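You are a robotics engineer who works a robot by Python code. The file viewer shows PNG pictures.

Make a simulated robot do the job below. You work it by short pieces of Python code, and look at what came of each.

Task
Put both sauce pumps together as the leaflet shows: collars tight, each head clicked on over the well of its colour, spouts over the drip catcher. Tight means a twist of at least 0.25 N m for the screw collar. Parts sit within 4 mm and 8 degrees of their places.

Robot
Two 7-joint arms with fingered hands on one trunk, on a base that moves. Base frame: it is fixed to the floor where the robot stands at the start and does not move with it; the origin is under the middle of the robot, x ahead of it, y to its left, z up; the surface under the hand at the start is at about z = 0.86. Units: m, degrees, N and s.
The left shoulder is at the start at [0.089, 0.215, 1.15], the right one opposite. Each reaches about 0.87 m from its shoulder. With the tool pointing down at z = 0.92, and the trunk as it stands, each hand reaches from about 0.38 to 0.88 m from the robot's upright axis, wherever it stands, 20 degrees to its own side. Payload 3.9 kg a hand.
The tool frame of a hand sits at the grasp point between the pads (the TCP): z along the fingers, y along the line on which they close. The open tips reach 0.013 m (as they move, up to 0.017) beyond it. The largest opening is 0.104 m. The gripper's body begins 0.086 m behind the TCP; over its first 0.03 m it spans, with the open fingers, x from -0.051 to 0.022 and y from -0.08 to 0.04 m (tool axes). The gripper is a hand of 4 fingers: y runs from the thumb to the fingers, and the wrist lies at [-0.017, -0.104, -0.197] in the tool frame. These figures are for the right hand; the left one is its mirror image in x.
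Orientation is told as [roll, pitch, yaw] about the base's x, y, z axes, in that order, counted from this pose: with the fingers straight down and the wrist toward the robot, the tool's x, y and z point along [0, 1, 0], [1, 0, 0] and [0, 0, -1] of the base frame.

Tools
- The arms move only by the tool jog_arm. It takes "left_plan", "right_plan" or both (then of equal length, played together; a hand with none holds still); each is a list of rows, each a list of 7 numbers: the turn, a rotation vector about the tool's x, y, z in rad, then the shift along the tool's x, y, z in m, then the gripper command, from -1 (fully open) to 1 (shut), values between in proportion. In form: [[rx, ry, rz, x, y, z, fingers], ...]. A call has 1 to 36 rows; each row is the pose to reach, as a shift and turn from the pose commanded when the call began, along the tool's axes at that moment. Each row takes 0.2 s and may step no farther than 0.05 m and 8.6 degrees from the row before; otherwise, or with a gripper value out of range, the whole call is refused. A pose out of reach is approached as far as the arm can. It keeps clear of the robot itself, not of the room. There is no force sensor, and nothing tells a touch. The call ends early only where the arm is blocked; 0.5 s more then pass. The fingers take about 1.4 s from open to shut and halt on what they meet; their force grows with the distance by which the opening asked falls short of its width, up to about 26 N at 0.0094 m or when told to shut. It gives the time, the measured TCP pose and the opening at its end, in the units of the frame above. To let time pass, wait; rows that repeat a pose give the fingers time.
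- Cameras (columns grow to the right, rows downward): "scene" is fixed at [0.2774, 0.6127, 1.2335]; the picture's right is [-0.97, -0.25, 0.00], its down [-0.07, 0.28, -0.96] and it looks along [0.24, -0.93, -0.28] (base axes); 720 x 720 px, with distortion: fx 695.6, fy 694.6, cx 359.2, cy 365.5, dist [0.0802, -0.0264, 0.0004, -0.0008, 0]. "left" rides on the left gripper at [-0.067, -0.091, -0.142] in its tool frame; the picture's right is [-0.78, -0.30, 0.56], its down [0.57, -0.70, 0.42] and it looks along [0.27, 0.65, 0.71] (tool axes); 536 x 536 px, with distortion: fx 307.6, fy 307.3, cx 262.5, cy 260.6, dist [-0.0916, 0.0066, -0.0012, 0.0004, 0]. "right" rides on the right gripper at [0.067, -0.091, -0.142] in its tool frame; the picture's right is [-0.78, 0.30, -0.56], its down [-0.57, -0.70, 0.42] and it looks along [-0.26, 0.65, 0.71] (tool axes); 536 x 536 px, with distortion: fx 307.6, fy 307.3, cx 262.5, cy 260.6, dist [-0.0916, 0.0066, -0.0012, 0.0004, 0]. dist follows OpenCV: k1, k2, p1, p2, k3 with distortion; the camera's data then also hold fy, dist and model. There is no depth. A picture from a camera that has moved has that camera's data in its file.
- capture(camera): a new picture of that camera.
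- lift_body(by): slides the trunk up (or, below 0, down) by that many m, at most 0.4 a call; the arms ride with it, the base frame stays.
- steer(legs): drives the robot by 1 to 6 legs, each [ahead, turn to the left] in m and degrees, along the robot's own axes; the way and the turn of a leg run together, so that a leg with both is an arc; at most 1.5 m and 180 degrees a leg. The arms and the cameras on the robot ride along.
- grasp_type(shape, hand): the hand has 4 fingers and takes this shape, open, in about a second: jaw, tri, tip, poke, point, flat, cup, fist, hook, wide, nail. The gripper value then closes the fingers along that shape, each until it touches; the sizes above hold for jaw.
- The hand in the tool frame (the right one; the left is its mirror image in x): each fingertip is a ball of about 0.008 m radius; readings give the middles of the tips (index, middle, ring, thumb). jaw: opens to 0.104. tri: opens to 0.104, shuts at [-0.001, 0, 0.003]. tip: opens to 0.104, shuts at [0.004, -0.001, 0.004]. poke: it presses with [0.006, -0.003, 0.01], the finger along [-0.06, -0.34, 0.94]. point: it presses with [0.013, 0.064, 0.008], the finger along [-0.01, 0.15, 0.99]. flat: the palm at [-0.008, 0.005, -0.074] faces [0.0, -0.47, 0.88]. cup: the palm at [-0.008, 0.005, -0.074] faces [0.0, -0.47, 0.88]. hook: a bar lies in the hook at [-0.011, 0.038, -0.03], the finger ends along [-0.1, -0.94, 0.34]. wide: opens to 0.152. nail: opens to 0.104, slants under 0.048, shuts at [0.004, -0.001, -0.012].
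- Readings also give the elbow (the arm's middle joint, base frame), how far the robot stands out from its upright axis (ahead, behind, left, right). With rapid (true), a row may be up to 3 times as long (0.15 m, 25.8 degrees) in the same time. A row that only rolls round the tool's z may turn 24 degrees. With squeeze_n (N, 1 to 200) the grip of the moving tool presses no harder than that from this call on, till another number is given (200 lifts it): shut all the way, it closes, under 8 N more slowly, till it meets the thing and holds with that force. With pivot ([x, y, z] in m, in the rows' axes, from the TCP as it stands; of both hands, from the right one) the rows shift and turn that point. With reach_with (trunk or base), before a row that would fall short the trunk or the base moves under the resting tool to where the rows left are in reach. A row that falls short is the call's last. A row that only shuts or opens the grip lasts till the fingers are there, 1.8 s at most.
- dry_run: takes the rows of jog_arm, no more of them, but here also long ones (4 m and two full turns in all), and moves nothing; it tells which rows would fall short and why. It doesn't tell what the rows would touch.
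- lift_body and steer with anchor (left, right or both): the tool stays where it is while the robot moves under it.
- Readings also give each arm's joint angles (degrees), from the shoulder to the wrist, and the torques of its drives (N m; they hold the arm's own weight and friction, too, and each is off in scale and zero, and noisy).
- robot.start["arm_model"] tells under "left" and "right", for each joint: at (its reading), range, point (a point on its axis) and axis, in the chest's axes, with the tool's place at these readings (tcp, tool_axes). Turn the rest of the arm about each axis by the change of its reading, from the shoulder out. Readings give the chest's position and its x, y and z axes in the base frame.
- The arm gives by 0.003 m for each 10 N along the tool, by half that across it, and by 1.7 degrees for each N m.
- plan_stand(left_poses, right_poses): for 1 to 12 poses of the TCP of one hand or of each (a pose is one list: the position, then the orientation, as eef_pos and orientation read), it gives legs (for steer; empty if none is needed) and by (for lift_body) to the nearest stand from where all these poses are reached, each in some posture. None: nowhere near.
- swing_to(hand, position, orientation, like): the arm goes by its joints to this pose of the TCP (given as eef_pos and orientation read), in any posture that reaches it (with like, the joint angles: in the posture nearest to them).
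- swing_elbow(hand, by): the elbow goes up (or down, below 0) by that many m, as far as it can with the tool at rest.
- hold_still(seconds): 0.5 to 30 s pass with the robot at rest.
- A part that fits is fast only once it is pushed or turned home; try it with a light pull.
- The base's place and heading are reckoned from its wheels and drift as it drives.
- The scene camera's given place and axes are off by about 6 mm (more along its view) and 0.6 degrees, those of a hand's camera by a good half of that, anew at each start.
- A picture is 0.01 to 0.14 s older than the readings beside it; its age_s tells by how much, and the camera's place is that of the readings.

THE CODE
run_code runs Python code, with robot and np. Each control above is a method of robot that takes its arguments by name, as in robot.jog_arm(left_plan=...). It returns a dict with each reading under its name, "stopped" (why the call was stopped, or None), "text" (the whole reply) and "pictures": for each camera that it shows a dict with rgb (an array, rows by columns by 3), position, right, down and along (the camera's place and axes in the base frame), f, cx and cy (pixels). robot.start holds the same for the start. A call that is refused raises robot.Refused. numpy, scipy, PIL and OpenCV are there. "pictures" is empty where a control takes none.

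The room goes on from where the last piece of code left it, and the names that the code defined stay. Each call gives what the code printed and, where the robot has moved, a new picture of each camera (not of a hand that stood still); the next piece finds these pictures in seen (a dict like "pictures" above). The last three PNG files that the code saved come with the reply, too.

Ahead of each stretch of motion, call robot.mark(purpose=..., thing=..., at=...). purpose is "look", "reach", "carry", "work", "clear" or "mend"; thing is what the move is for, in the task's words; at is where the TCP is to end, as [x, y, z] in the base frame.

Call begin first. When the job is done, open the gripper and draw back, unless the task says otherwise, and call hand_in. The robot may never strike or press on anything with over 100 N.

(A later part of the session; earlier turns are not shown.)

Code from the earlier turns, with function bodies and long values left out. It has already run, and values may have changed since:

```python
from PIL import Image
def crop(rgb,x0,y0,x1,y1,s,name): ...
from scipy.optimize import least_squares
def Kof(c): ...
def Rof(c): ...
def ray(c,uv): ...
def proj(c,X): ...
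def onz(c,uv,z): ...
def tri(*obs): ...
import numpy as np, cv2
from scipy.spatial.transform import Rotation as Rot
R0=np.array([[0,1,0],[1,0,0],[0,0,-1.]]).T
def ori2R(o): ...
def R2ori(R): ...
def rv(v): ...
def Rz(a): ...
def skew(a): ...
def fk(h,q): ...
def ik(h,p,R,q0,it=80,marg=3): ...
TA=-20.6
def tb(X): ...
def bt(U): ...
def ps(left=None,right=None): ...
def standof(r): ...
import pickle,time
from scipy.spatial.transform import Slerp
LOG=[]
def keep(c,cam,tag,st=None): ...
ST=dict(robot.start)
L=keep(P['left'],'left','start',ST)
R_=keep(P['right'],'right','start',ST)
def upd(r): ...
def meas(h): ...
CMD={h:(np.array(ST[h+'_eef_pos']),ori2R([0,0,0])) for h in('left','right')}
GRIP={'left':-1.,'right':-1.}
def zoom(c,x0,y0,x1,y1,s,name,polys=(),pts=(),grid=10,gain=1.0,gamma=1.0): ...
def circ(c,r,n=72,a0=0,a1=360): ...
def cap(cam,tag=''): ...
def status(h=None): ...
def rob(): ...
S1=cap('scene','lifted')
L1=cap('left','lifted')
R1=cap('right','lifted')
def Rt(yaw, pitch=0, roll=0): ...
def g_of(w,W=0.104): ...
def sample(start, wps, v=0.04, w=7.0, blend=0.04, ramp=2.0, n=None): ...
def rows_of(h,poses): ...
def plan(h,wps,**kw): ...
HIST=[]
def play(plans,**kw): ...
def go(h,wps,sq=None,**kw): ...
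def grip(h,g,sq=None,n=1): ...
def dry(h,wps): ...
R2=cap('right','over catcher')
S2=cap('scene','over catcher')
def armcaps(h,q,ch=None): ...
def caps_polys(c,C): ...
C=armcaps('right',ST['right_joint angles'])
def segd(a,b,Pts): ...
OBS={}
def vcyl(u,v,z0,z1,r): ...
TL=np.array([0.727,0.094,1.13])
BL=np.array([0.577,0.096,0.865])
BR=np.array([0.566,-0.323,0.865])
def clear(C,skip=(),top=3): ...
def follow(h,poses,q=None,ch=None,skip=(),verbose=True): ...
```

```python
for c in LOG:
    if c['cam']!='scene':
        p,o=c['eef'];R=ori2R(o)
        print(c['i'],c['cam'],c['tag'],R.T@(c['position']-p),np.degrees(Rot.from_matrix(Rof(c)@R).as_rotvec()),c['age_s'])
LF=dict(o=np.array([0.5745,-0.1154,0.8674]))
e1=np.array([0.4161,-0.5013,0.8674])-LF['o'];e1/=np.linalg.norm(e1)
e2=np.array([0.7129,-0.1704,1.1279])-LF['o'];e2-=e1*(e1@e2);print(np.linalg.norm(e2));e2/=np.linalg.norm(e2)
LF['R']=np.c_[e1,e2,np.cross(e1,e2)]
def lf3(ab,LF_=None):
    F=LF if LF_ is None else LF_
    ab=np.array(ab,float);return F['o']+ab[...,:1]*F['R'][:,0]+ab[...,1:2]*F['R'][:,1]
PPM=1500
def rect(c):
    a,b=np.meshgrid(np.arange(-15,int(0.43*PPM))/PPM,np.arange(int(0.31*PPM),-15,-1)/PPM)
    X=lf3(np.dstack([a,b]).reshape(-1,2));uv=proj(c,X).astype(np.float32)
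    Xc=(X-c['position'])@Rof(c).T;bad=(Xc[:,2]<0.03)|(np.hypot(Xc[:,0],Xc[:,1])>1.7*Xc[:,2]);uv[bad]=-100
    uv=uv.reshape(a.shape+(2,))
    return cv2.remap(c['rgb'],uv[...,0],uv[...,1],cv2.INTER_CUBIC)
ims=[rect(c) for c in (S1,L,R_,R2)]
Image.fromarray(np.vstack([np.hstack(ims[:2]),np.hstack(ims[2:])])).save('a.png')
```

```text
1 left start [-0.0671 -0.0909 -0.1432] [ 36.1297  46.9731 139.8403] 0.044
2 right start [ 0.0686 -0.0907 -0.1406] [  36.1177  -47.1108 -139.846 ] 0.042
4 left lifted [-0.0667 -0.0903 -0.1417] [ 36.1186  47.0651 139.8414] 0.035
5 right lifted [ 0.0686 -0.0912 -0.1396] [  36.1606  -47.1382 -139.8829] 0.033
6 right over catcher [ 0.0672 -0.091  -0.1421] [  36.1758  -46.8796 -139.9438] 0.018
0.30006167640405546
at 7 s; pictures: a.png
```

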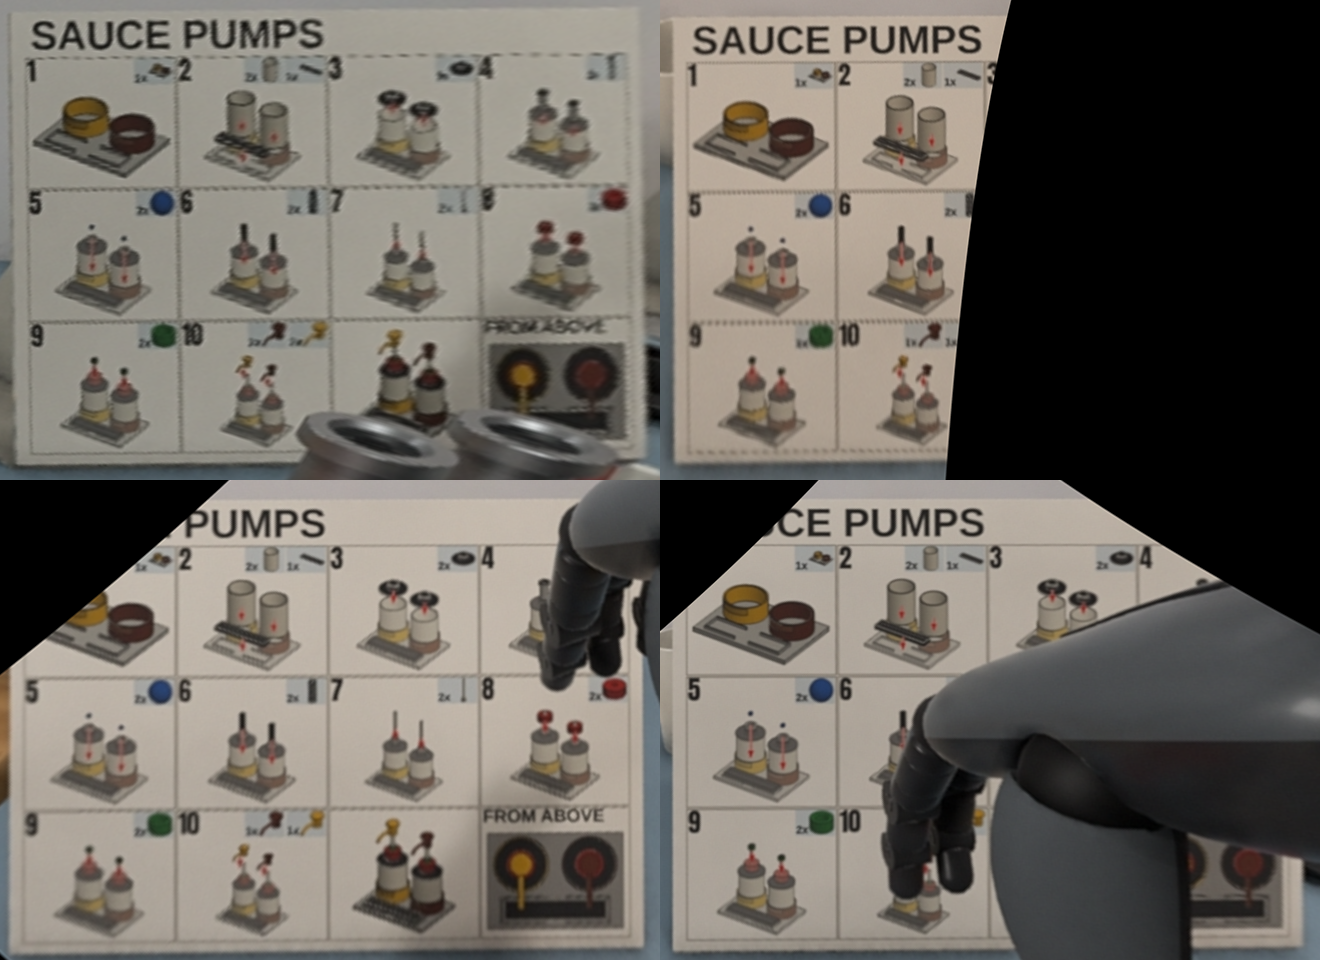

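```python
from scipy.ndimage import gaussian_filter,map_coordinates
CAL={'scene':np.zeros(6),'left':np.zeros(6),'right':np.zeros(6),'st0':np.zeros(6)}
STAND={'cur':'st0','piv':{'st0':np.zeros(3)}}
for c in LOG:c['stand']='st0'
def cap(cam,tag=''):
    r=robot.capture(camera=cam);c=keep(r['pictures'][cam],cam,tag,ST);c['stand']=STAND['cur'];return c
def standT(k,cal=None):
    cal=CAL if cal is None else cal
    d=cal[k];Q=rv(d[3:]);o=STAND['piv'][k];return Q,o+d[:3]-Q@o
def cc(c,cal=None,nominal=False):
    cal=CAL if cal is None else cal
    if '_R' not in c:c['_R']=Rof(c)
    d=np.zeros(6) if nominal else cal[c['cam']];R=rv(d[3:])@c['_R'];p=c['position']+c['_R'].T@d[:3]
    if c['cam']!='scene':
        Q,t=standT(c['stand'],cal);p=Q@p+t;R=R@Q.T
    o=dict(c);o.update(position=p,right=R[0],down=R[1],along=R[2],_R=R,corr=True);return o
def Rof(c):
    if '_R' in c:return c['_R']
    R=np.array([c['right'],c['down'],c['along']],float);u,s,vt=np.linalg.svd(R);return u@vt
MNT={}
def mounts():
    for h in('left','right'):
        cs=[c for c in LOG if c['cam']==h]
        Rm=Rot.from_matrix([Rof(c)@ori2R(c['eef'][1]) for c in cs]).mean().as_matrix()
        tm=np.mean([ori2R(c['eef'][1]).T@(c['position']-c['eef'][0]) for c in cs],0)
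        MNT[h]=(Rm,tm)
MNT['right']=(Rot.from_rotvec(np.radians([36.14,-47.03,-139.87])).as_matrix(),np.array([0.0672,-0.0909,-0.1418]))
MNT['left']=(Rot.from_rotvec(np.radians([36.14,47.03,139.87])).as_matrix(),np.array([-0.0672,-0.0909,-0.1418]))
def hp(c,cal=None):
    n=cc(c,cal,nominal=True);Rm,tm=MNT[c['cam']];R=Rof(n).T@Rm;return n['position']-R@tm,R
def gray(c): return c['rgb'].astype(np.float32).mean(2)
REF=rect(S1).astype(np.float32).mean(2)
H_,W_=REF.shape
def px2ab(xy):
    xy=np.array(xy,float);return np.c_[(xy[:,0]-15)/PPM,(int(0.31*PPM)-xy[:,1])/PPM]
m=np.zeros(REF.shape,np.uint8);m[30:440,38:615]=1;m[388:,280:]=0
FP=cv2.goodFeaturesToTrack(gaussian_filter(REF,2.5),90,0.02,26,mask=m,blockSize=21).reshape(-1,2).astype(int)
print(len(FP));AB=px2ab(FP)
def subpk(s):
    _,mx,_,(x,y)=cv2.minMaxLoc(s)
    if x in(0,s.shape[1]-1) or y in(0,s.shape[0]-1):return None
    f=lambda a,b,c:0.5*(a-c)/(a-2*b+c)
    return mx,x+f(*s[y,x-1:x+2]),y+f(*s[y-1:y+2,x])
def lmatch(c,sr=14,hw=18,th=0.86,sig=1.5):
    k=cc(c);rr=rect(k);g=gaussian_filter(rr.astype(np.float32).mean(2),sig);out=[]
    pad=60;g=np.pad(g,pad);z=np.pad(rr.max(2),pad)
    for j,(x,y) in enumerate(FP):
        t=REF[y-hw:y+hw+1,x-hw:x+hw+1];w=g[pad+y-hw-sr:pad+y+hw+sr+1,pad+x-hw-sr:pad+x+hw+sr+1]
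        r=subpk(cv2.matchTemplate(w,t,cv2.TM_CCOEFF_NORMED))
        if r is None or r[0]<th:continue
        X,Y=x+r[1]-sr,y+r[2]-sr
        if (z[pad+int(Y)-hw-2:pad+int(Y)+hw+3,pad+int(X)-hw-2:pad+int(X)+hw+3]==0).any():continue
        out.append((j,*proj(k,lf3(px2ab([(X,Y)]))[0])))
    c['lm']=np.array(out).reshape(-1,3);return len(out)
for c in (S1,L,L1,R_,R1,R2):print(c['tag'],c['cam'],lmatch(c,sig=0.01 if c['cam']=='scene' else 1.5))
PTS={}  # name -> dict(X, obs=[(c,uv,sigma)])
def addpt(n,*obs,sig=0.7):
    d=PTS.setdefault(n,dict(obs=[]));d['obs']+= [(c,np.array(uv,float),sig) for c,uv in obs]
    d['X']=tri(*[(cc(c),uv) for c,uv,_ in d['obs']])[0]
EXTRA=[]
def BA(fixlm=False,verbose=True,keys=None):
    global AB
    keys=keys or [k for k in CAL if k!='st0'];pics=[c for c in LOG if len(c.get('lm',[]))>3]
    pn=list(PTS);nk=6*len(keys);AB0=AB.copy();LF0=dict(LF)
    def unpack(x):
        cal=dict(CAL);cal.update({k:x[6*i:6*i+6]*1e-3 for i,k in enumerate(keys)})
        l=x[nk:nk+6]*1e-3;F=dict(o=LF0['o']+LF0['R']@l[:3],R=LF0['R']@rv(l[3:]))
        X=x[nk+6:nk+6+3*len(pn)].reshape(-1,3)*1e-3
        ab=AB0 if fixlm else AB0+x[nk+6+3*len(pn):].reshape(-1,2)*1e-3
        return cal,F,X,ab
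    def res(x,rep=False):
        cal,F,X,ab=unpack(x);r=[];ck={}
        def K(c):
            if c['i'] not in ck:ck[c['i']]=cc(c,cal)
            return ck[c['i']]
        Lm=lf3(ab,F)
        for c in pics:
            e=proj(K(c),Lm[c['lm'][:,0].astype(int)])-c['lm'][:,1:];r.append(e.ravel()/0.35)
            if rep:print(c['i'],c['cam'],c['tag'],len(e),'rms',np.round(np.sqrt((e**2).mean()),2),'mean',np.round(e.mean(0),2))
        for n,Xi in zip(pn,X):
            es=[]
            for c,uv,s in PTS[n]['obs']:e=proj(K(c),Xi)-uv;r.append(e/s);es.append(np.round(e,1).tolist())
            if rep:print(n,Xi,np.round(tb(Xi),4),es)
        for f in EXTRA:r.append(f(cal,K,rep))
        for k in keys:
            sg=[.005,.005,.009,.008,.008,.008] if k=='scene' else [.003,.003,.004,.005,.005,.005] if k in('left','right') else [.03,.03,.0007,.001,.001,.05]
            r.append(cal[k]/sg)
        r.append((ab-AB0).ravel()/0.01);r.append(x[nk:nk+6]/100)
        return np.concatenate(r)
    x0=np.r_[np.concatenate([CAL[k] for k in keys])*1e3,np.zeros(6),np.array([PTS[n]['X'] for n in pn]).ravel()*1e3,np.zeros(0 if fixlm else AB.size)]
    s=least_squares(res,x0,loss='soft_l1',f_scale=2.0,max_nfev=25)
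    cal,F,X,ab=unpack(s.x);CAL.update(cal);LF.update(F);AB=ab
    for n,Xi in zip(pn,X):PTS[n]['X']=Xi
    sd=np.sqrt(np.diag(np.linalg.pinv(s.jac.T@s.jac)))
    if verbose:res(s.x,True)
    for i,k in enumerate(keys):print(k,np.round(CAL[k]*1e3,1),'+-',np.round(sd[6*i:6*i+6],1))
zoom(L1,350,370,536,520,7,'a.png',gamma=0.8)
zoom(R2,0,380,260,536,5,'b.png',gamma=0.8)
zoom(R2,290,380,470,536,7,'c.png',gamma=0.8)
```

```text
90
lifted scene 90
start left 50
lifted left 53
start right 73
lifted right 73
over catcher right 41
at 7 s; pictures: a.png, b.png, c.png
```

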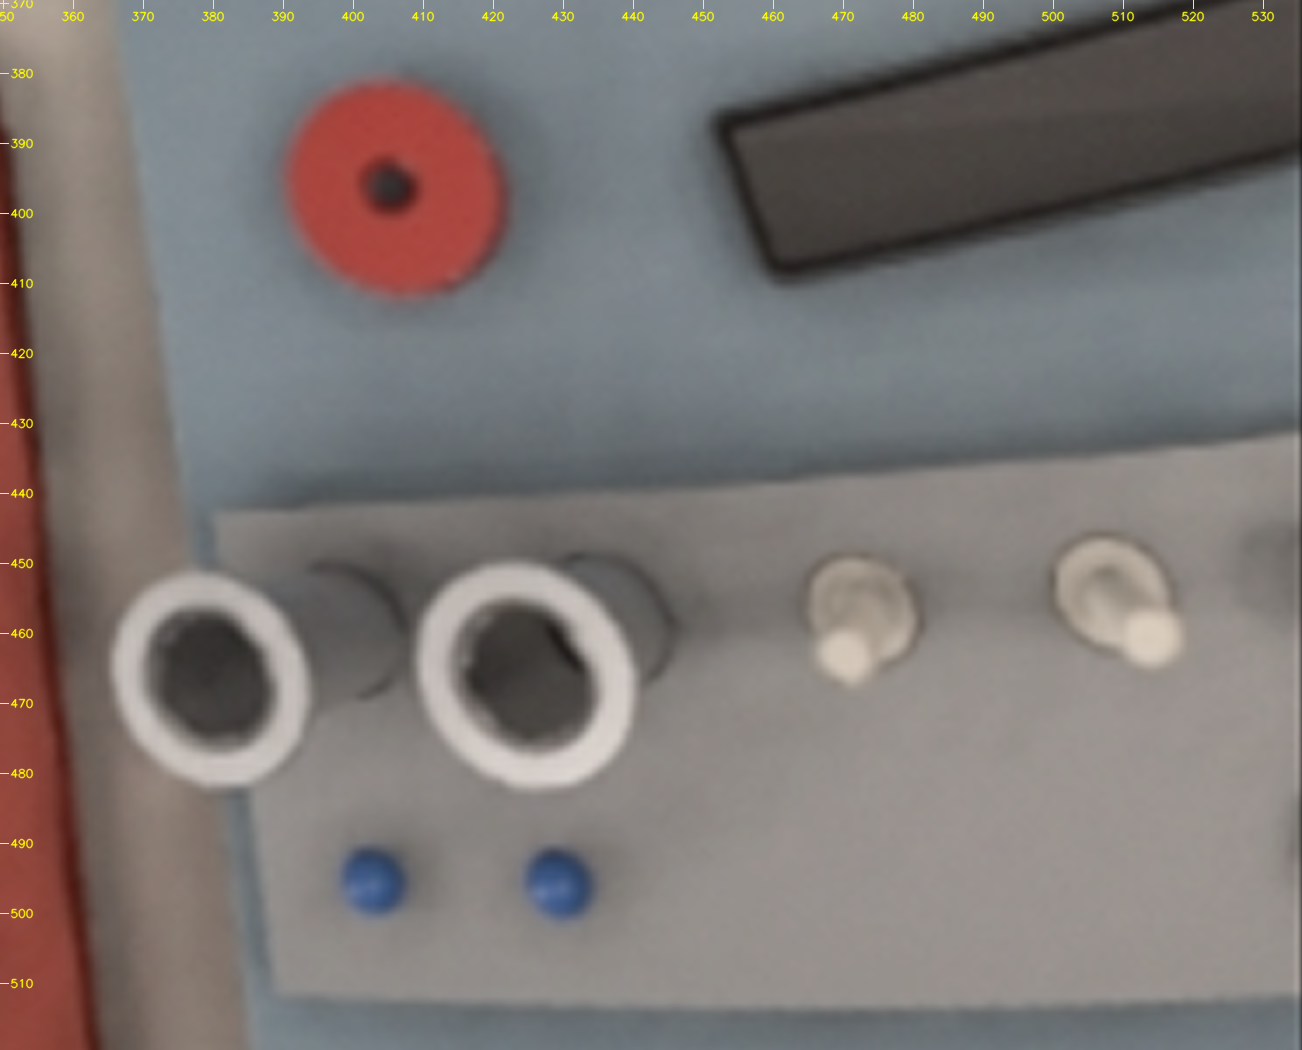

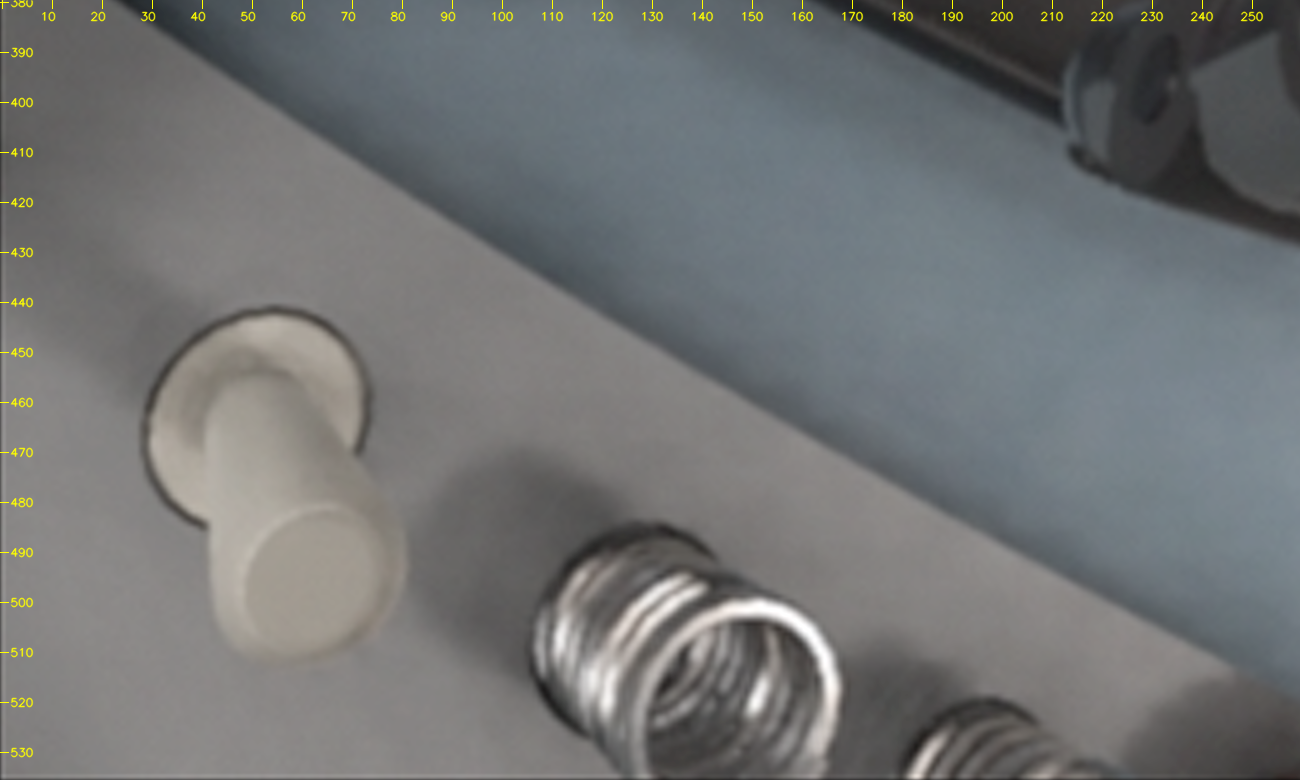

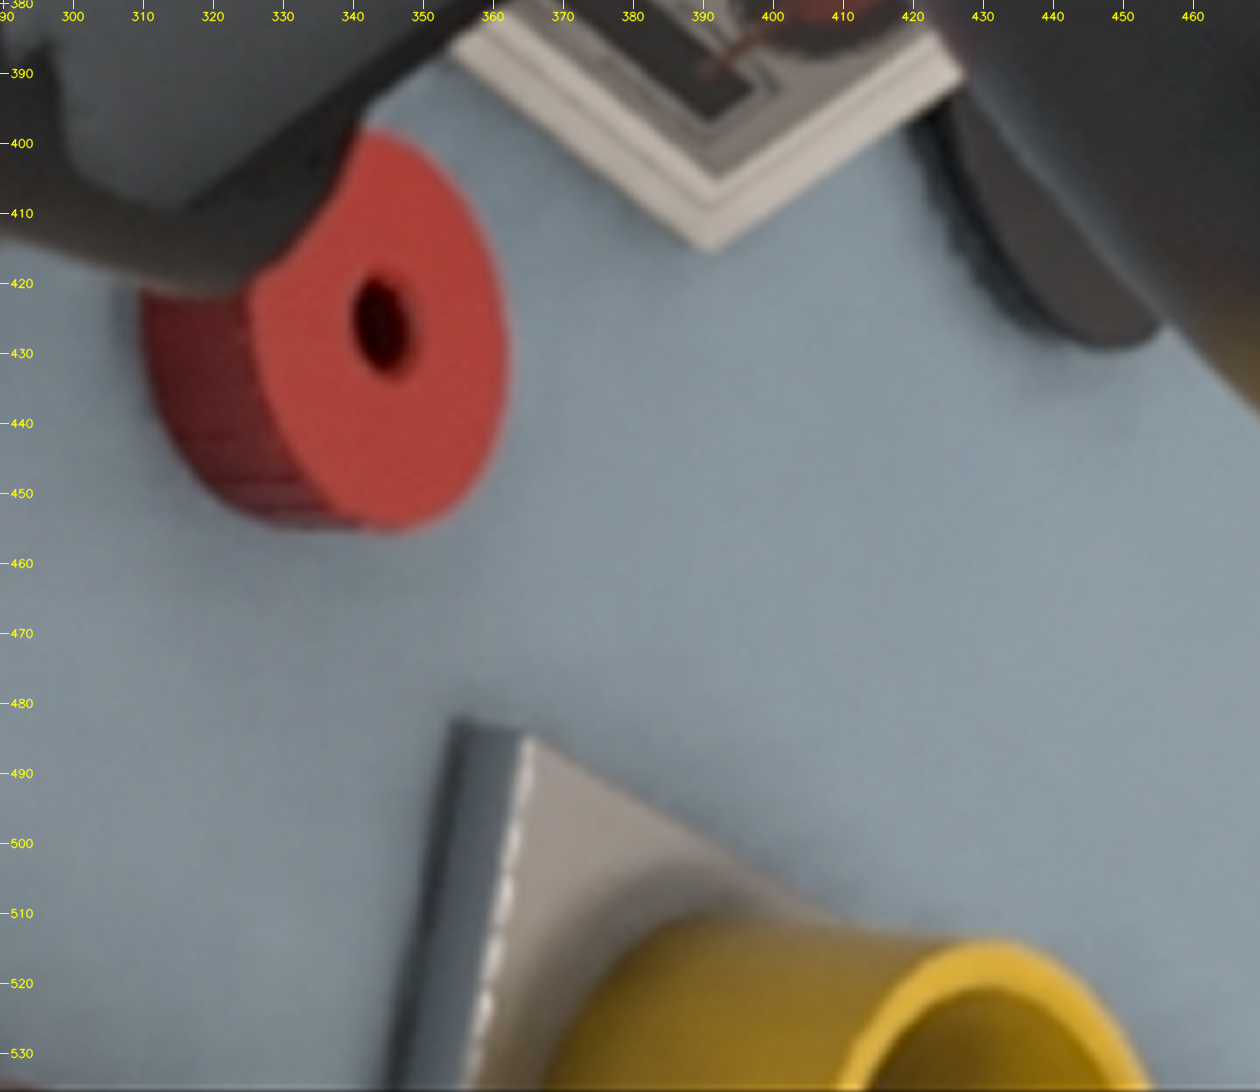

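```python
addpt('collarL',(S1,(309.6,491.1)),(L,(373.4,383.4)),(L1,(405.1,396.1)))
addpt('collarR',(R_,(97.9,333.4)),(R2,(344.6,425.9)))
addpt('tube1',(S1,(379.3,403.4)),(L,(319.4,487.6)),(L1,(379.7,466.7)))
addpt('tube2',(S1,(416.1,385.4)),(L,(387.4,490.4)),(L1,(424.7,466.0)))
addpt('ball1',(S1,(432.2,547.9)),(L,(365.2,525.2)),(L1,(403.0,495.6)),sig=0.4)
addpt('ball2',(S1,(455.3,527.4)),(L,(403.0,528.0)),(L1,(429.6,496.0)),sig=0.4)
addpt('p1top',(S1,(444.6,386.3)),(L,(462.4,487.2)),(L1,(470.4,463.4)))
addpt('p2top',(S1,(468.3,373.4)),(R2,(62.0,495.2)),(L1,(514.3,460.7)))
addpt('p1base',(S1,(441.7,486.4)),(L,(467.8,471.4)),(L1,(472.7,456.9)))
addpt('p2base',(S1,(464.6,468.4)),(L,(521.6,468.6)),(L1,(508.7,454.4)),(R2,(51.0,463.2)))
addpt('trayBL',(S1,(335.6,539.6)),(L,(337.6,447.8)),(L1,(380.1,442.7)))
addpt('trayFL',(S1,(443.4,580.2)),(L1,(388.9,511.4)))
addpt('baseBL',(S1,(486.4,396.0)),(R_,(99.4,400.4)),(R2,(365.3,484.6)))
t0=time.time();BA();print(time.time()-t0)
def tipimg(c,name,box=(190,200,330,470),s=4):
    p,R=hp(c);k=cc(c);C=[('t',p+R@t,p+R@t,0.008) for t in c['tips']]
    return zoom(c,*box,s,name,polys=caps_polys(k,C),gamma=0.5)
Image.fromarray(np.hstack([tipimg(R_,None),tipimg(R2,None),tipimg(L,None,(200,200,340,470))])).save('a.png')
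```

```text
1 left start 50 rms 0.09 mean [-0.04 -0.01]
2 right start 73 rms 0.15 mean [-0.19 -0.04]
3 scene lifted 90 rms 0.06 mean [0. 0.]
4 left lifted 53 rms 0.1 mean [0.04 0.03]
5 right lifted 73 rms 0.15 mean [0.2  0.03]
6 right over catcher 41 rms 0.11 mean [-0.01  0.02]
collarL [ 0.4973 -0.0398  0.8846] [0.4795 0.1377 0.8846] [[-0.1, -0.0], [-0.0, 0.1], [0.1, 0.1]]
collarR [ 0.3927 -0.3951  0.8835] [ 0.5066 -0.2316  0.8835] [[-0.2, 0.2], [0.1, -0.3]]
tube1 [0.4062 0.029  1.0171] [0.37   0.1701 1.0171] [[0.1, 0.0], [-0.2, 0.0], [0.3, -0.2]]
tube2 [ 0.3829 -0.0314  1.0165] [0.3694 0.1053 1.0165] [[0.0, 0.0], [-0.2, 0.0], [0.3, -0.1]]
ball1 [0.3518 0.0505 0.8912] [0.3115 0.1711 0.8912] [[-0.1, 0.0], [0.1, 0.2], [-0.0, -0.2]]
ball2 [0.3356 0.0087 0.8908] [0.3111 0.1263 0.8908] [[0.1, 0.0], [-0.0, 0.0], [-0.0, -0.2]]
p1top [ 0.3614 -0.0869  0.9992] [0.3689 0.0458 0.9992] [[0.3, 0.0], [-0.2, 0.1], [0.2, -0.4]]
p2top [ 0.3417 -0.1388  0.999 ] [ 0.3687 -0.0098  0.999 ] [[0.4, -0.1], [-0.1, -0.0], [0.2, -0.8]]
p1base [ 0.3609 -0.087   0.8837] [0.3685 0.0456 0.8837] [[0.1, 0.0], [-0.1, 0.1], [0.1, -0.3]]
p2base [ 0.3413 -0.1382  0.884 ] [ 0.3681 -0.0093  0.884 ] [[0.0, -0.0], [-0.1, -0.3], [-0.2, -0.4], [-0.1, 0.3]]
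trayBL [0.4442 0.0466 0.8839] [0.3994 0.1999 0.8839] [[-0.8, -0.1], [0.4, 0.7], [0.3, 0.2]]
trayFL [0.3367 0.0884 0.8853] [0.2841 0.2012 0.8853] [[-0.1, 0.0], [0.1, 0.1]]
baseBL [ 0.3371 -0.4352  0.8721] [ 0.4687 -0.2888  0.8721] [[0.0, -0.5], [-0.1, 0.3], [-0.3, -0.3]]
scene [-1.6 -1.1  7.9  6.7 -4.7 -1.8] +- [2.5 2.4 2.  1.4 1.9 1.3]
left [ 0.1  0.8 -2.2  3.8 -6.5 -7.5] +- [1.9 1.5 2.  1.3 0.9 1.4]
right [ 1.1  2.   1.5  1.8  1.6 -2.6] +- [1.9 1.7 1.9 1.9 1.1 1.3]
11.107911348342896
at 7 s; pictures: a.png
```

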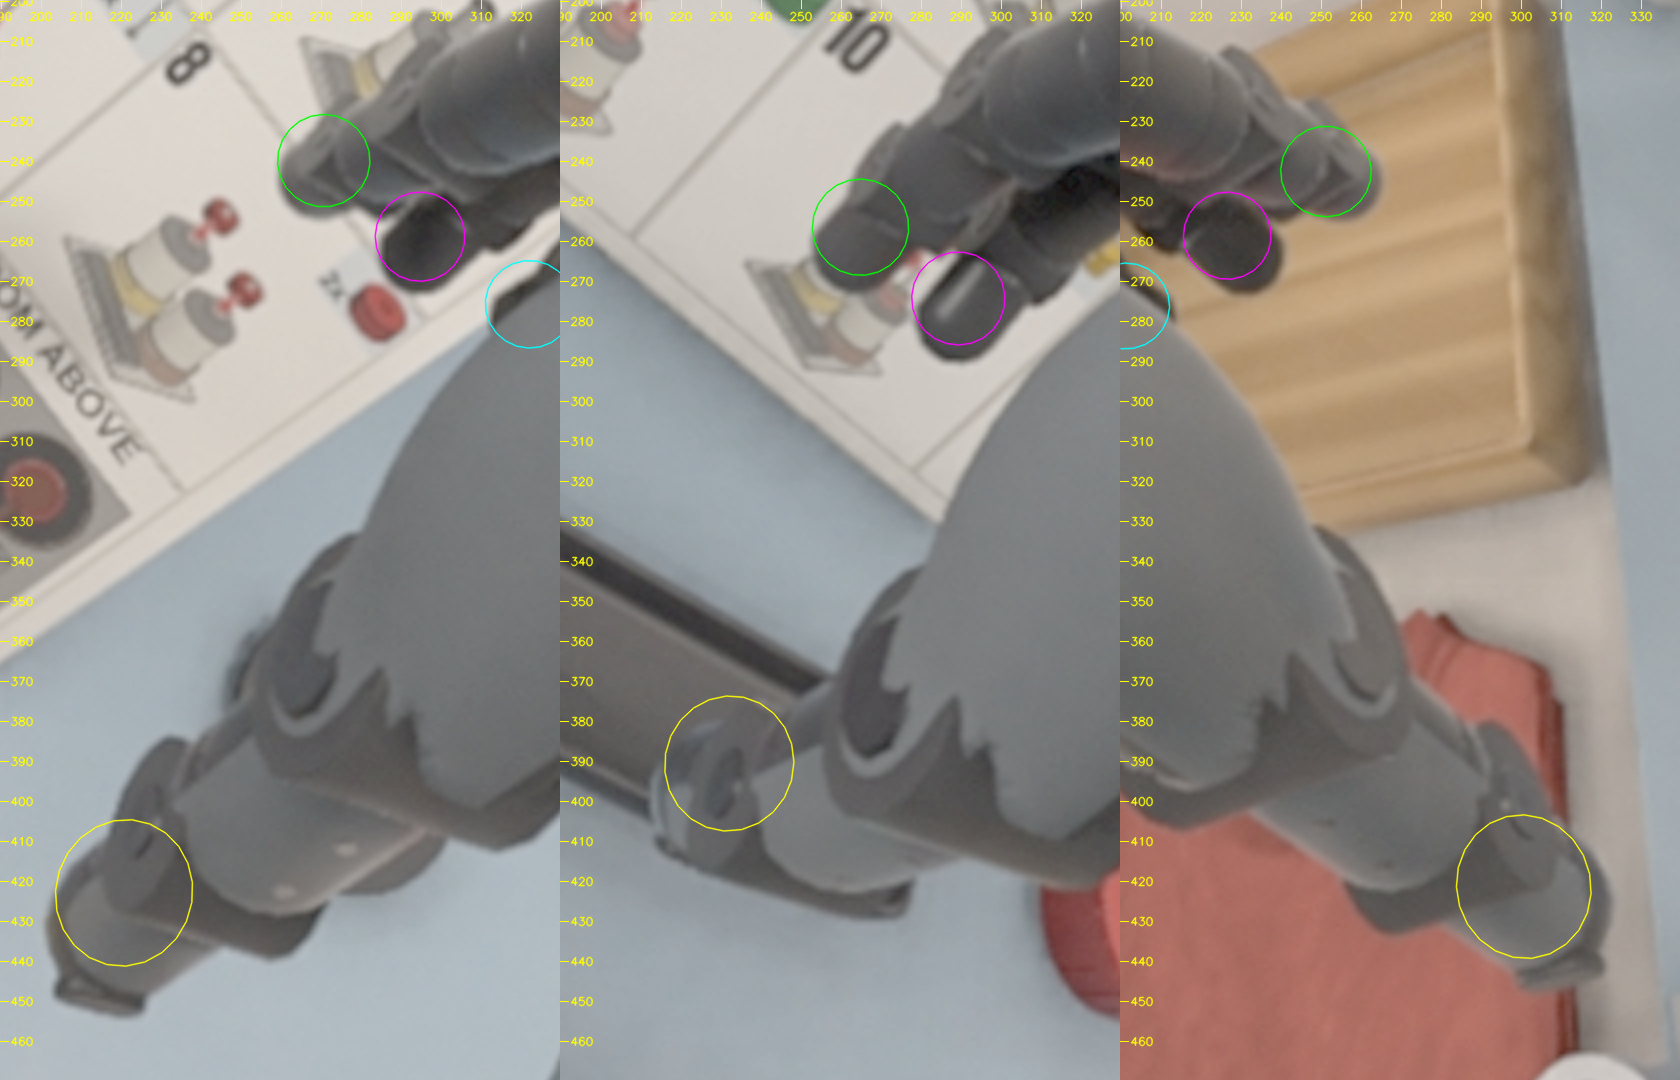

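```python
def hull2(uv):
    idx=cv2.convexHull(uv.astype(np.float32),returnPoints=False).ravel();h=uv[idx];return np.vstack([h,h[:1]])
def resamp(pl,step=2.0):
    d=np.r_[0,np.cumsum(np.linalg.norm(np.diff(pl,axis=0),axis=1))];s=np.arange(step/2,d[-1],step)
    f=lambda s:np.c_[np.interp(s,d,pl[:,0]),np.interp(s,d,pl[:,1])]
    t=f(s+0.7)-f(s-0.7);t/=np.linalg.norm(t,axis=1,keepdims=True)+1e-9
    return f(s),np.c_[t[:,1],-t[:,0]]
def sdist(pl,Q):
    a=pl[:-1];ab=np.diff(pl,axis=0);l2=(ab**2).sum(1)+1e-12
    d=Q[:,None,:]-a[None];t=np.clip((d*ab).sum(2)/l2,0,1);e=d-t[...,None]*ab;n=np.linalg.norm(e,axis=2);j=n.argmin(1);i=np.arange(len(Q))
    return n[i,j]*np.sign(e[i,j,0]*ab[j,1]-e[i,j,1]*ab[j,0])
def edges(c,pl,sr=3,th=4,pol=0,ok=None,chan=None,step=1.5):
    Q,N=resamp(pl,step);Hh,Ww=c['rgb'].shape[:2]
    m=(Q[:,0]>sr+1)&(Q[:,0]<Ww-sr-2)&(Q[:,1]>sr+1)&(Q[:,1]<Hh-sr-2)
    if ok is not None:m&=ok(Q)
    Q,N=Q[m],N[m]
    if len(Q)==0:return Q
    o=LOG[c['i']]
    if '_sm' not in o:o['_sm']=gaussian_filter(o['rgb'].astype(np.float32),(0.6,0.6,0))
    s=np.arange(-sr-1,sr+1.01,0.25);T=np.c_[-N[:,1],N[:,0]]
    V=0
    for k in(-1,0,1):
        X=Q[:,None,:]+s[None,:,None]*N[:,None,:]+k*T[:,None,:]
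        V=V+np.stack([map_coordinates(o['_sm'][...,j],[X[...,1],X[...,0]],order=1,mode='nearest') for j in range(3)],2)/3
    D=(V[:,4:]-V[:,:-4]);ss=s[2:-2]
    if chan is not None:G=D@np.array(chan,float);G=np.abs(G) if pol==0 else np.maximum(0,pol*G)
    elif pol:G=np.maximum(0,pol*D.mean(2))
    else:G=np.sqrt((D**2).mean(2))
    G=gaussian_filter(G,(0,1.2));j=(G*np.exp(-0.5*(ss/(1.3*sr))**2)).argmax(1);out=[]
    for i in range(len(Q)):
        k=j[i]
        while 0<k<len(ss)-1 and (G[i,k+1]>G[i,k] or G[i,k-1]>G[i,k]):k+=1 if G[i,k+1]>G[i,k-1] else -1
        if 0<k<len(ss)-1 and G[i,k]>th:
            a,b,d=G[i,k-1:k+2];out.append(Q[i]+N[i]*(ss[k]+0.25*0.5*(a-d)/(a-2*b+d-1e-9)))
    return np.array(out).reshape(-1,2)
def fit(items,x0,sig,srs=(4,2,1.5),show=None,pad=12,gamma=0.7,fs=0.4,quiet=False):
    # items: list of (picture, curvefn(x,cam)->2D polyline, edge kwargs)
    x0=np.array(x0,float);sig=np.array(sig,float);z=np.zeros(len(x0));ks=[c if c.get('corr') else cc(c) for c,_,_ in items]
    for sr in srs:
        E=[edges(k,f(x0+z*sig,k),sr=sr,**kw) for k,(c,f,kw) in zip(ks,items)]
        def res(z):return np.concatenate([sdist(f(x0+z*sig,k),e) for k,(c,f,kw),e in zip(ks,items,E) if len(e)]+[z*0.5])
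        s=least_squares(res,z,loss='cauchy',f_scale=max(fs,sr/4),diff_step=None,x_scale=1.0,jac='2-point');z=s.x
    x=x0+z*sig;sd=np.sqrt(np.diag(np.linalg.pinv(s.jac.T@s.jac)))*sig*0.5
    if not quiet:
        print('fit',x,'\n sd',sd)
        print('  ',[(c['i'],len(e),round(float(np.median(np.abs(sdist(f(x,k),e)))),2),round(float(np.median(sdist(f(x,k),e))),2)) for k,(c,f,kw),e in zip(ks,items,E) if len(e)])
    if show:
        tiles=[]
        for i in dict.fromkeys(c['i'] for c,_,_ in items):
            pls=[f(x,k) for k,(c,f,kw) in zip(ks,items) if c['i']==i];es=[e for (c,f,kw),e in zip(items,E) if c['i']==i]
            A=np.vstack(pls);n=LOG[i]['rgb'].shape[0];lo=np.clip(A.min(0)-pad,0,n-20);hi=np.clip(A.max(0)+pad,20,n);sz=(hi-lo).max();mid=(lo+hi)/2;lo=mid-sz/2
            sc=640/sz;a=zoom(LOG[i],lo[0],lo[1],lo[0]+sz+1e-6,lo[1]+sz+1e-6,sc,None,polys=pls,grid=20,gamma=gamma)
            for e in np.vstack(es):cv2.circle(a,tuple(np.round((e+0.5-lo)*sc-0.5).astype(int)),1,(255,0,0),-1)
            tiles.append(cv2.resize(a,(640,640)))
        nc=min(len(tiles),2 if len(tiles)<=4 else 3)
        while len(tiles)%nc:tiles.append(np.zeros_like(tiles[0]))
        Image.fromarray(np.vstack([np.hstack(tiles[i:i+nc]) for i in range(0,len(tiles),nc)])).save(show)
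    fit.E=E
    return x
def rrect(cx,cy,yaw,a,b,z,r=0.003,n=14):
    pts=[]
    for sx,sy,a0 in((1,1,0),(-1,1,90),(-1,-1,180),(1,-1,270)):
        t=np.radians(np.linspace(a0,a0+90,5));pts.append(np.c_[sx*(a/2-r)+r*np.cos(t),sy*(b/2-r)+r*np.sin(t)])
    p=np.vstack(pts+[pts[0][:1]]);o=[]
    for i in range(len(p)-1):
        m=n if i%5==4 else 1;o+=[p[i]+(p[i+1]-p[i])*k/m for k in range(m)]
    p=np.array(o+[p[-1]]);return np.c_[p,np.zeros(len(p))]@Rz(yaw).T+[cx,cy,z]
def undist_hull(k,X):
    Xc=(X-k['position'])@Rof(k).T;n=Xc[:,:2]/Xc[:,2:];h=hull2(n*1000)/1000;o=[]
    for a,b in zip(h[:-1],h[1:]):
        m=max(1,int(np.linalg.norm(b-a)/0.04));o+=[a+(b-a)*j/m for j in range(m)]
    n=np.array(o+[h[-1]]);return proj(k,k['position']+np.c_[n,np.ones(len(n))]@Rof(k))
box=lambda x,k:undist_hull(k,np.vstack([rrect(x[0],x[1],x[2],x[3],x[4],z,n=1) for z in(x[5],x[6])]))
inner=lambda x,k:proj(k,rrect(x[0],x[1],x[2],x[3]-2*x[7],x[4]-2*x[7],x[6],r=0.001))
x=fit([(R2,box,dict(ok=lambda Q:(Q[:,0]<208)|((Q[:,1]<368)&(Q[:,0]<255)),pol=1)),(R_,box,dict(pol=1)),(L,box,dict(pol=1)),(L1,box,dict(pol=1)),(S1,box,dict(pol=1,ok=lambda Q:Q[:,0]<361))],
  [0.431,-0.217,-16,0.046,0.21,0.86,0.874,0.002],[.01,.01,3,.005,.01,.005,.005,.001],show='a.png')
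CATCH=x
```

```text
fit [  0.4286  -0.2162 -14.5641   0.0455   0.2097   0.8645   0.8775   0.002 ] 
 sd [0.0001 0.0001 0.0387 0.0002 0.0002 0.0005 0.0003 0.001 ]
   [(6, 283, 0.13, -0.01), (2, 102, 0.28, 0.16), (1, 148, 0.17, 0.08), (4, 125, 0.26, -0.26), (3, 21, 0.39, -0.38)]
at 7 s; pictures: a.png
```

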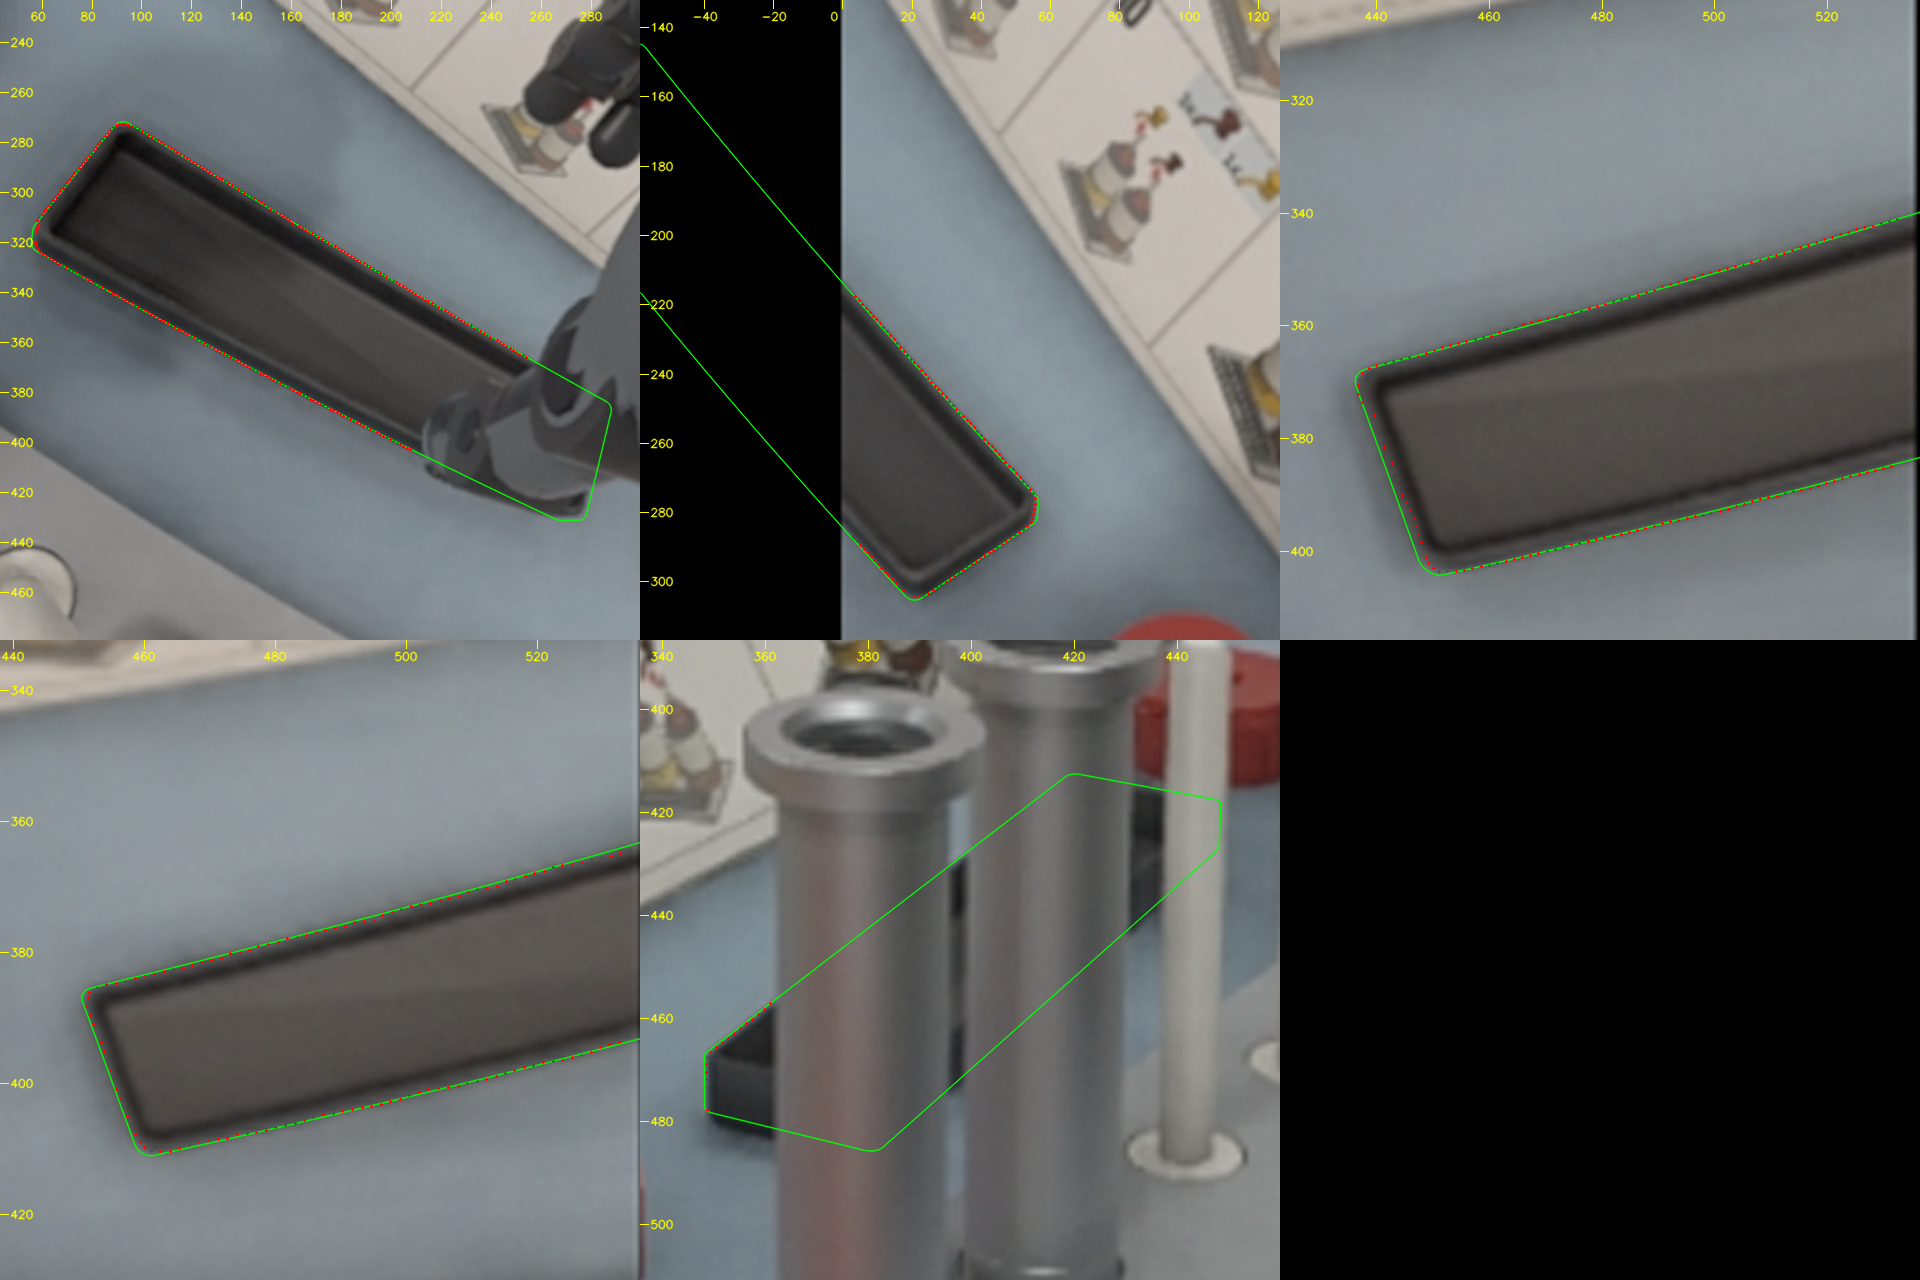

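```python
def sync(h,tag='',set=True):
    c=cap(h,tag);p,R=hp(c);cp,cR=CMD[h]
    print(h,'#%d'%c['i'],'true',p,'tb',tb(p),'ori',np.round(R2ori(R),2),'err',np.round((p-cp)*1e3,1),np.round(np.degrees(Rot.from_matrix(R@cR.T).as_rotvec()),2),'w',ST[h+'_width'])
    if set:CMD[h]=(p,R)
    return c
CMD['right']=hp(R2);CMD['left']=hp(L1)
Rg=ori2R([0,0,-14.6])
go('right',[([0.4286,-0.2162,0.96],Rg),([0.4286,-0.2162,0.8765],Rg,g_of(0.066))],v=0.025)
R3=sync('right','at catcher',set=False);S3=cap('scene');status('right')
```

```text
right #8 true [ 0.4298 -0.2164  0.8758] tb [ 0.4784 -0.0514  0.8758] ori [  0.45  -0.09 -14.75] err [ 1.2 -0.2 -0.7] [ 0.41 -0.2  -0.15] w 0.0656
right p [ 0.4315 -0.2174  0.876 ] tb [ 0.4804 -0.0517  0.876 ] ori [0.3, -0.1, -15.0] w 0.0656 err mm [ 2.9 -1.2 -0.5] deg [ 0.26 -0.17 -0.4 ]
   q [-14.4, 33.5, -34.2, 117.2, -13.5, -64.5, 61.6] elb [ 0.148 -0.342  1.096] tq [4.87, 2.9, 3.28, 8.03, -1.58, 0.36, 0.02]
   t 8.9 stopped None chest [0.0017, 0.0004, 1.341] [0.001, 0.0025, 0.0]
at 9 s; pictures: scene, right
```

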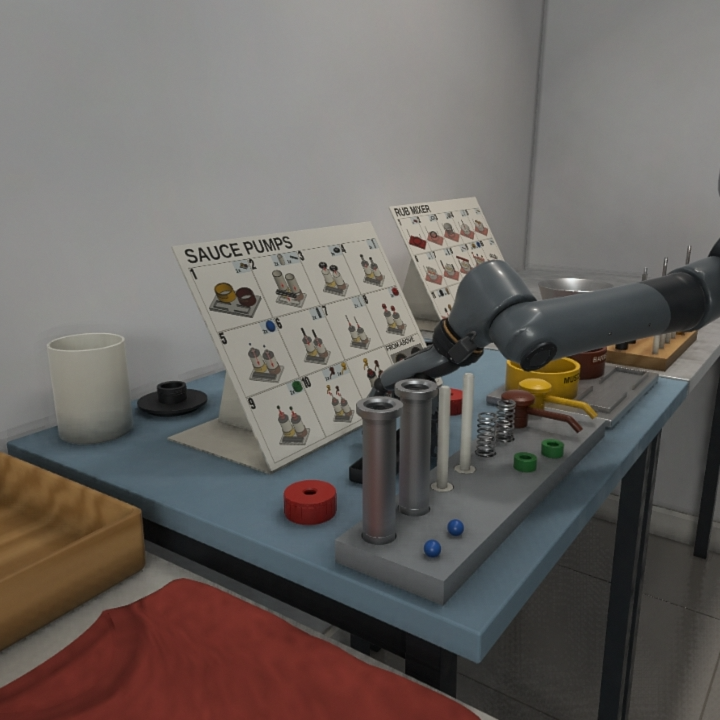

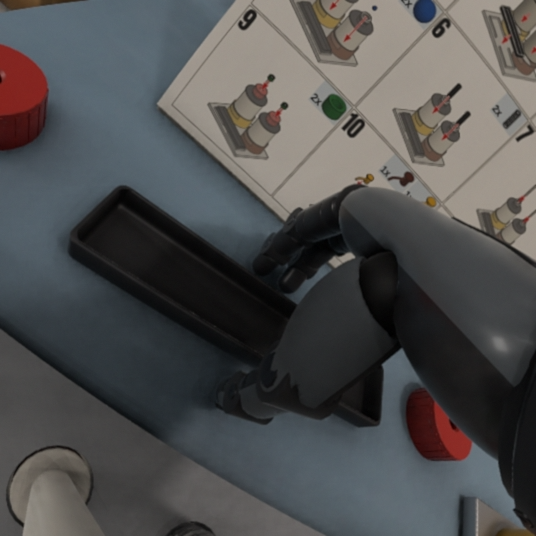

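```python
print(lmatch(R3))
grip('right',1,sq=14);print(ST['right_width'],ST['right_fingertips'])
R4=sync('right','catcher gripped',set=False)
robot.mark(purpose='carry',thing='drip catcher',at=[0.155,-0.49,0.89])
go('right',[([0.4286,-0.2162,0.975],)],v=0.03)
print(ST['right_width'],ST['right_fingertips'])
R5=sync('right','catcher lifted');S5=cap('scene')
```

```text
16
0.041 [[0.0082, 0.0282, 0.0038], [-0.0114, 0.028, 0.0032], [-0.0303, -0.0072, -0.056], [-0.0007, -0.03, 0.0037]]
right #10 true [ 0.4297 -0.2165  0.8762] tb [ 0.4784 -0.0515  0.8762] ori [  0.44  -0.1  -14.76] err [ 1.1 -0.3 -0.3] [ 0.4  -0.21 -0.16] w 0.041
0.0393 [[0.0099, 0.0273, 0.0038], [-0.0113, 0.0265, 0.0041], [-0.0304, -0.0042, -0.0644], [-0.0007, -0.03, 0.0037]]
right #11 true [ 0.4302 -0.2159  0.9741] tb [ 0.4786 -0.0508  0.9741] ori [  0.32  -0.1  -14.8 ] err [ 1.6  0.3 -0.9] [ 0.28 -0.18 -0.2 ] w 0.0393
at 12 s; pictures: scene, right
```

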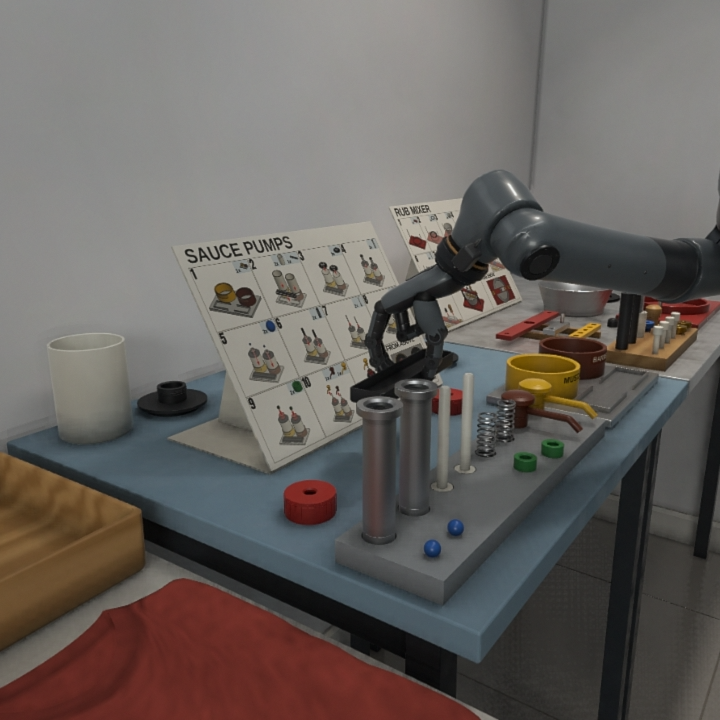

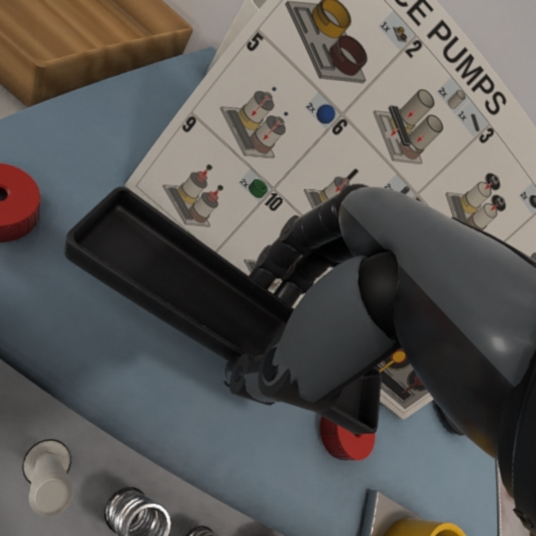

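```python
k=cc(S1)
for uv in[(609.5,407),(616,367),(647,372),(592,386),(626,392)]:print(onz(k,uv,0.878),tb(onz(k,uv,0.878)))
for uv in[(610,420.5),(658,374),(486.4,396)]:print(tb(onz(k,uv,0.872)))
wp=[(bt([0.478,-0.2,0.98]),Rg),(bt([0.33,-0.41,0.975]),Rt(0)),(bt([0.325,-0.41,0.955]),Rt(0))]
pl=plan('right',wp,v=0.035,blend=0.06);print(len(pl));print(follow('right',pl[::2]))
```

```text
[ 0.1605 -0.4111  0.878 ] [ 0.2949 -0.3284  0.878 ]
[ 0.1322 -0.6225  0.878 ] [ 0.3427 -0.5362  0.878 ]
[ 0.0854 -0.6047  0.878 ] [ 0.2927 -0.536   0.878 ]
[ 0.1784 -0.5051  0.878 ] [ 0.3447 -0.41    0.878 ]
[ 0.1303 -0.4874  0.878 ] [ 0.2935 -0.4104  0.878 ]
[ 0.2829 -0.2902  0.872 ]
[ 0.2791 -0.5549  0.872 ]
[ 0.4678 -0.2869  0.872 ]
15
[ 0.479 -0.059  0.974] [-14.  36. -28. 134.  -6. -79.  55.] 0.0 [(0.055, 'thumb', 'pist2'), (0.07, 'thumb', 'springs'), (0.086, 'palm', 'pist2')]
[ 0.478 -0.116  0.977] [-23.  41. -19. 137.  -0. -73.  52.] 0.0001 [(0.072, 'thumb', 'springs'), (0.078, 'thumb', 'heads'), (0.102, 'thumb', 'pist2')]
[ 0.473 -0.18   0.979] [-35.  46.  -7. 139.   8. -64.  48.] 0.0 [(0.069, 'thumb', 'heads'), (0.093, 'thumb', 'springs'), (0.12, 'palm', 'heads')]
[ 0.45  -0.239  0.979] [-50.  53.   3. 141.  12. -52.  51.] 0.0002 [(0.064, 'thumb', 'heads'), (0.089, 'thumb', 'wells'), (0.109, 'palm', 'heads')]
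[ 0.413 -0.293  0.978] [-63.  47.  12. 141.  16. -43.  44.] 0.0065 [(0.071, 'thumb', 'wells'), (0.074, 'thumb', 'heads'), (0.092, 'palm', 'wells')]
[ 0.375 -0.346  0.977] [-63.  25.  22. 141.  34. -47.  11.] 0.0126 [(0.068, 'thumb', 'wells'), (0.092, 'palm', 'wells'), (0.118, 'thumb', 'heads')]
[ 0.338 -0.397  0.971] [-63.  10.  32. 141.  46. -53.  -9.] 0.0014 [(0.092, 'palm', 'wells'), (0.097, 'thumb', 'wells'), (0.162, 'wrist', 'wells')]
[ 0.325 -0.41   0.955] [-63.   7.  33. 138.  49. -52. -14.] 0.0 [(0.077, 'palm', 'wells'), (0.097, 'thumb', 'wells'), (0.153, 'wrist', 'wells')]
(array([-62.9698,   7.1721,  33.1195, 138.4653,  48.5066, -51.7138, -13.8209]), (0.055, 'thumb', 'pist2'))
at 12 s; pictures: none, as the robot has not moved
```

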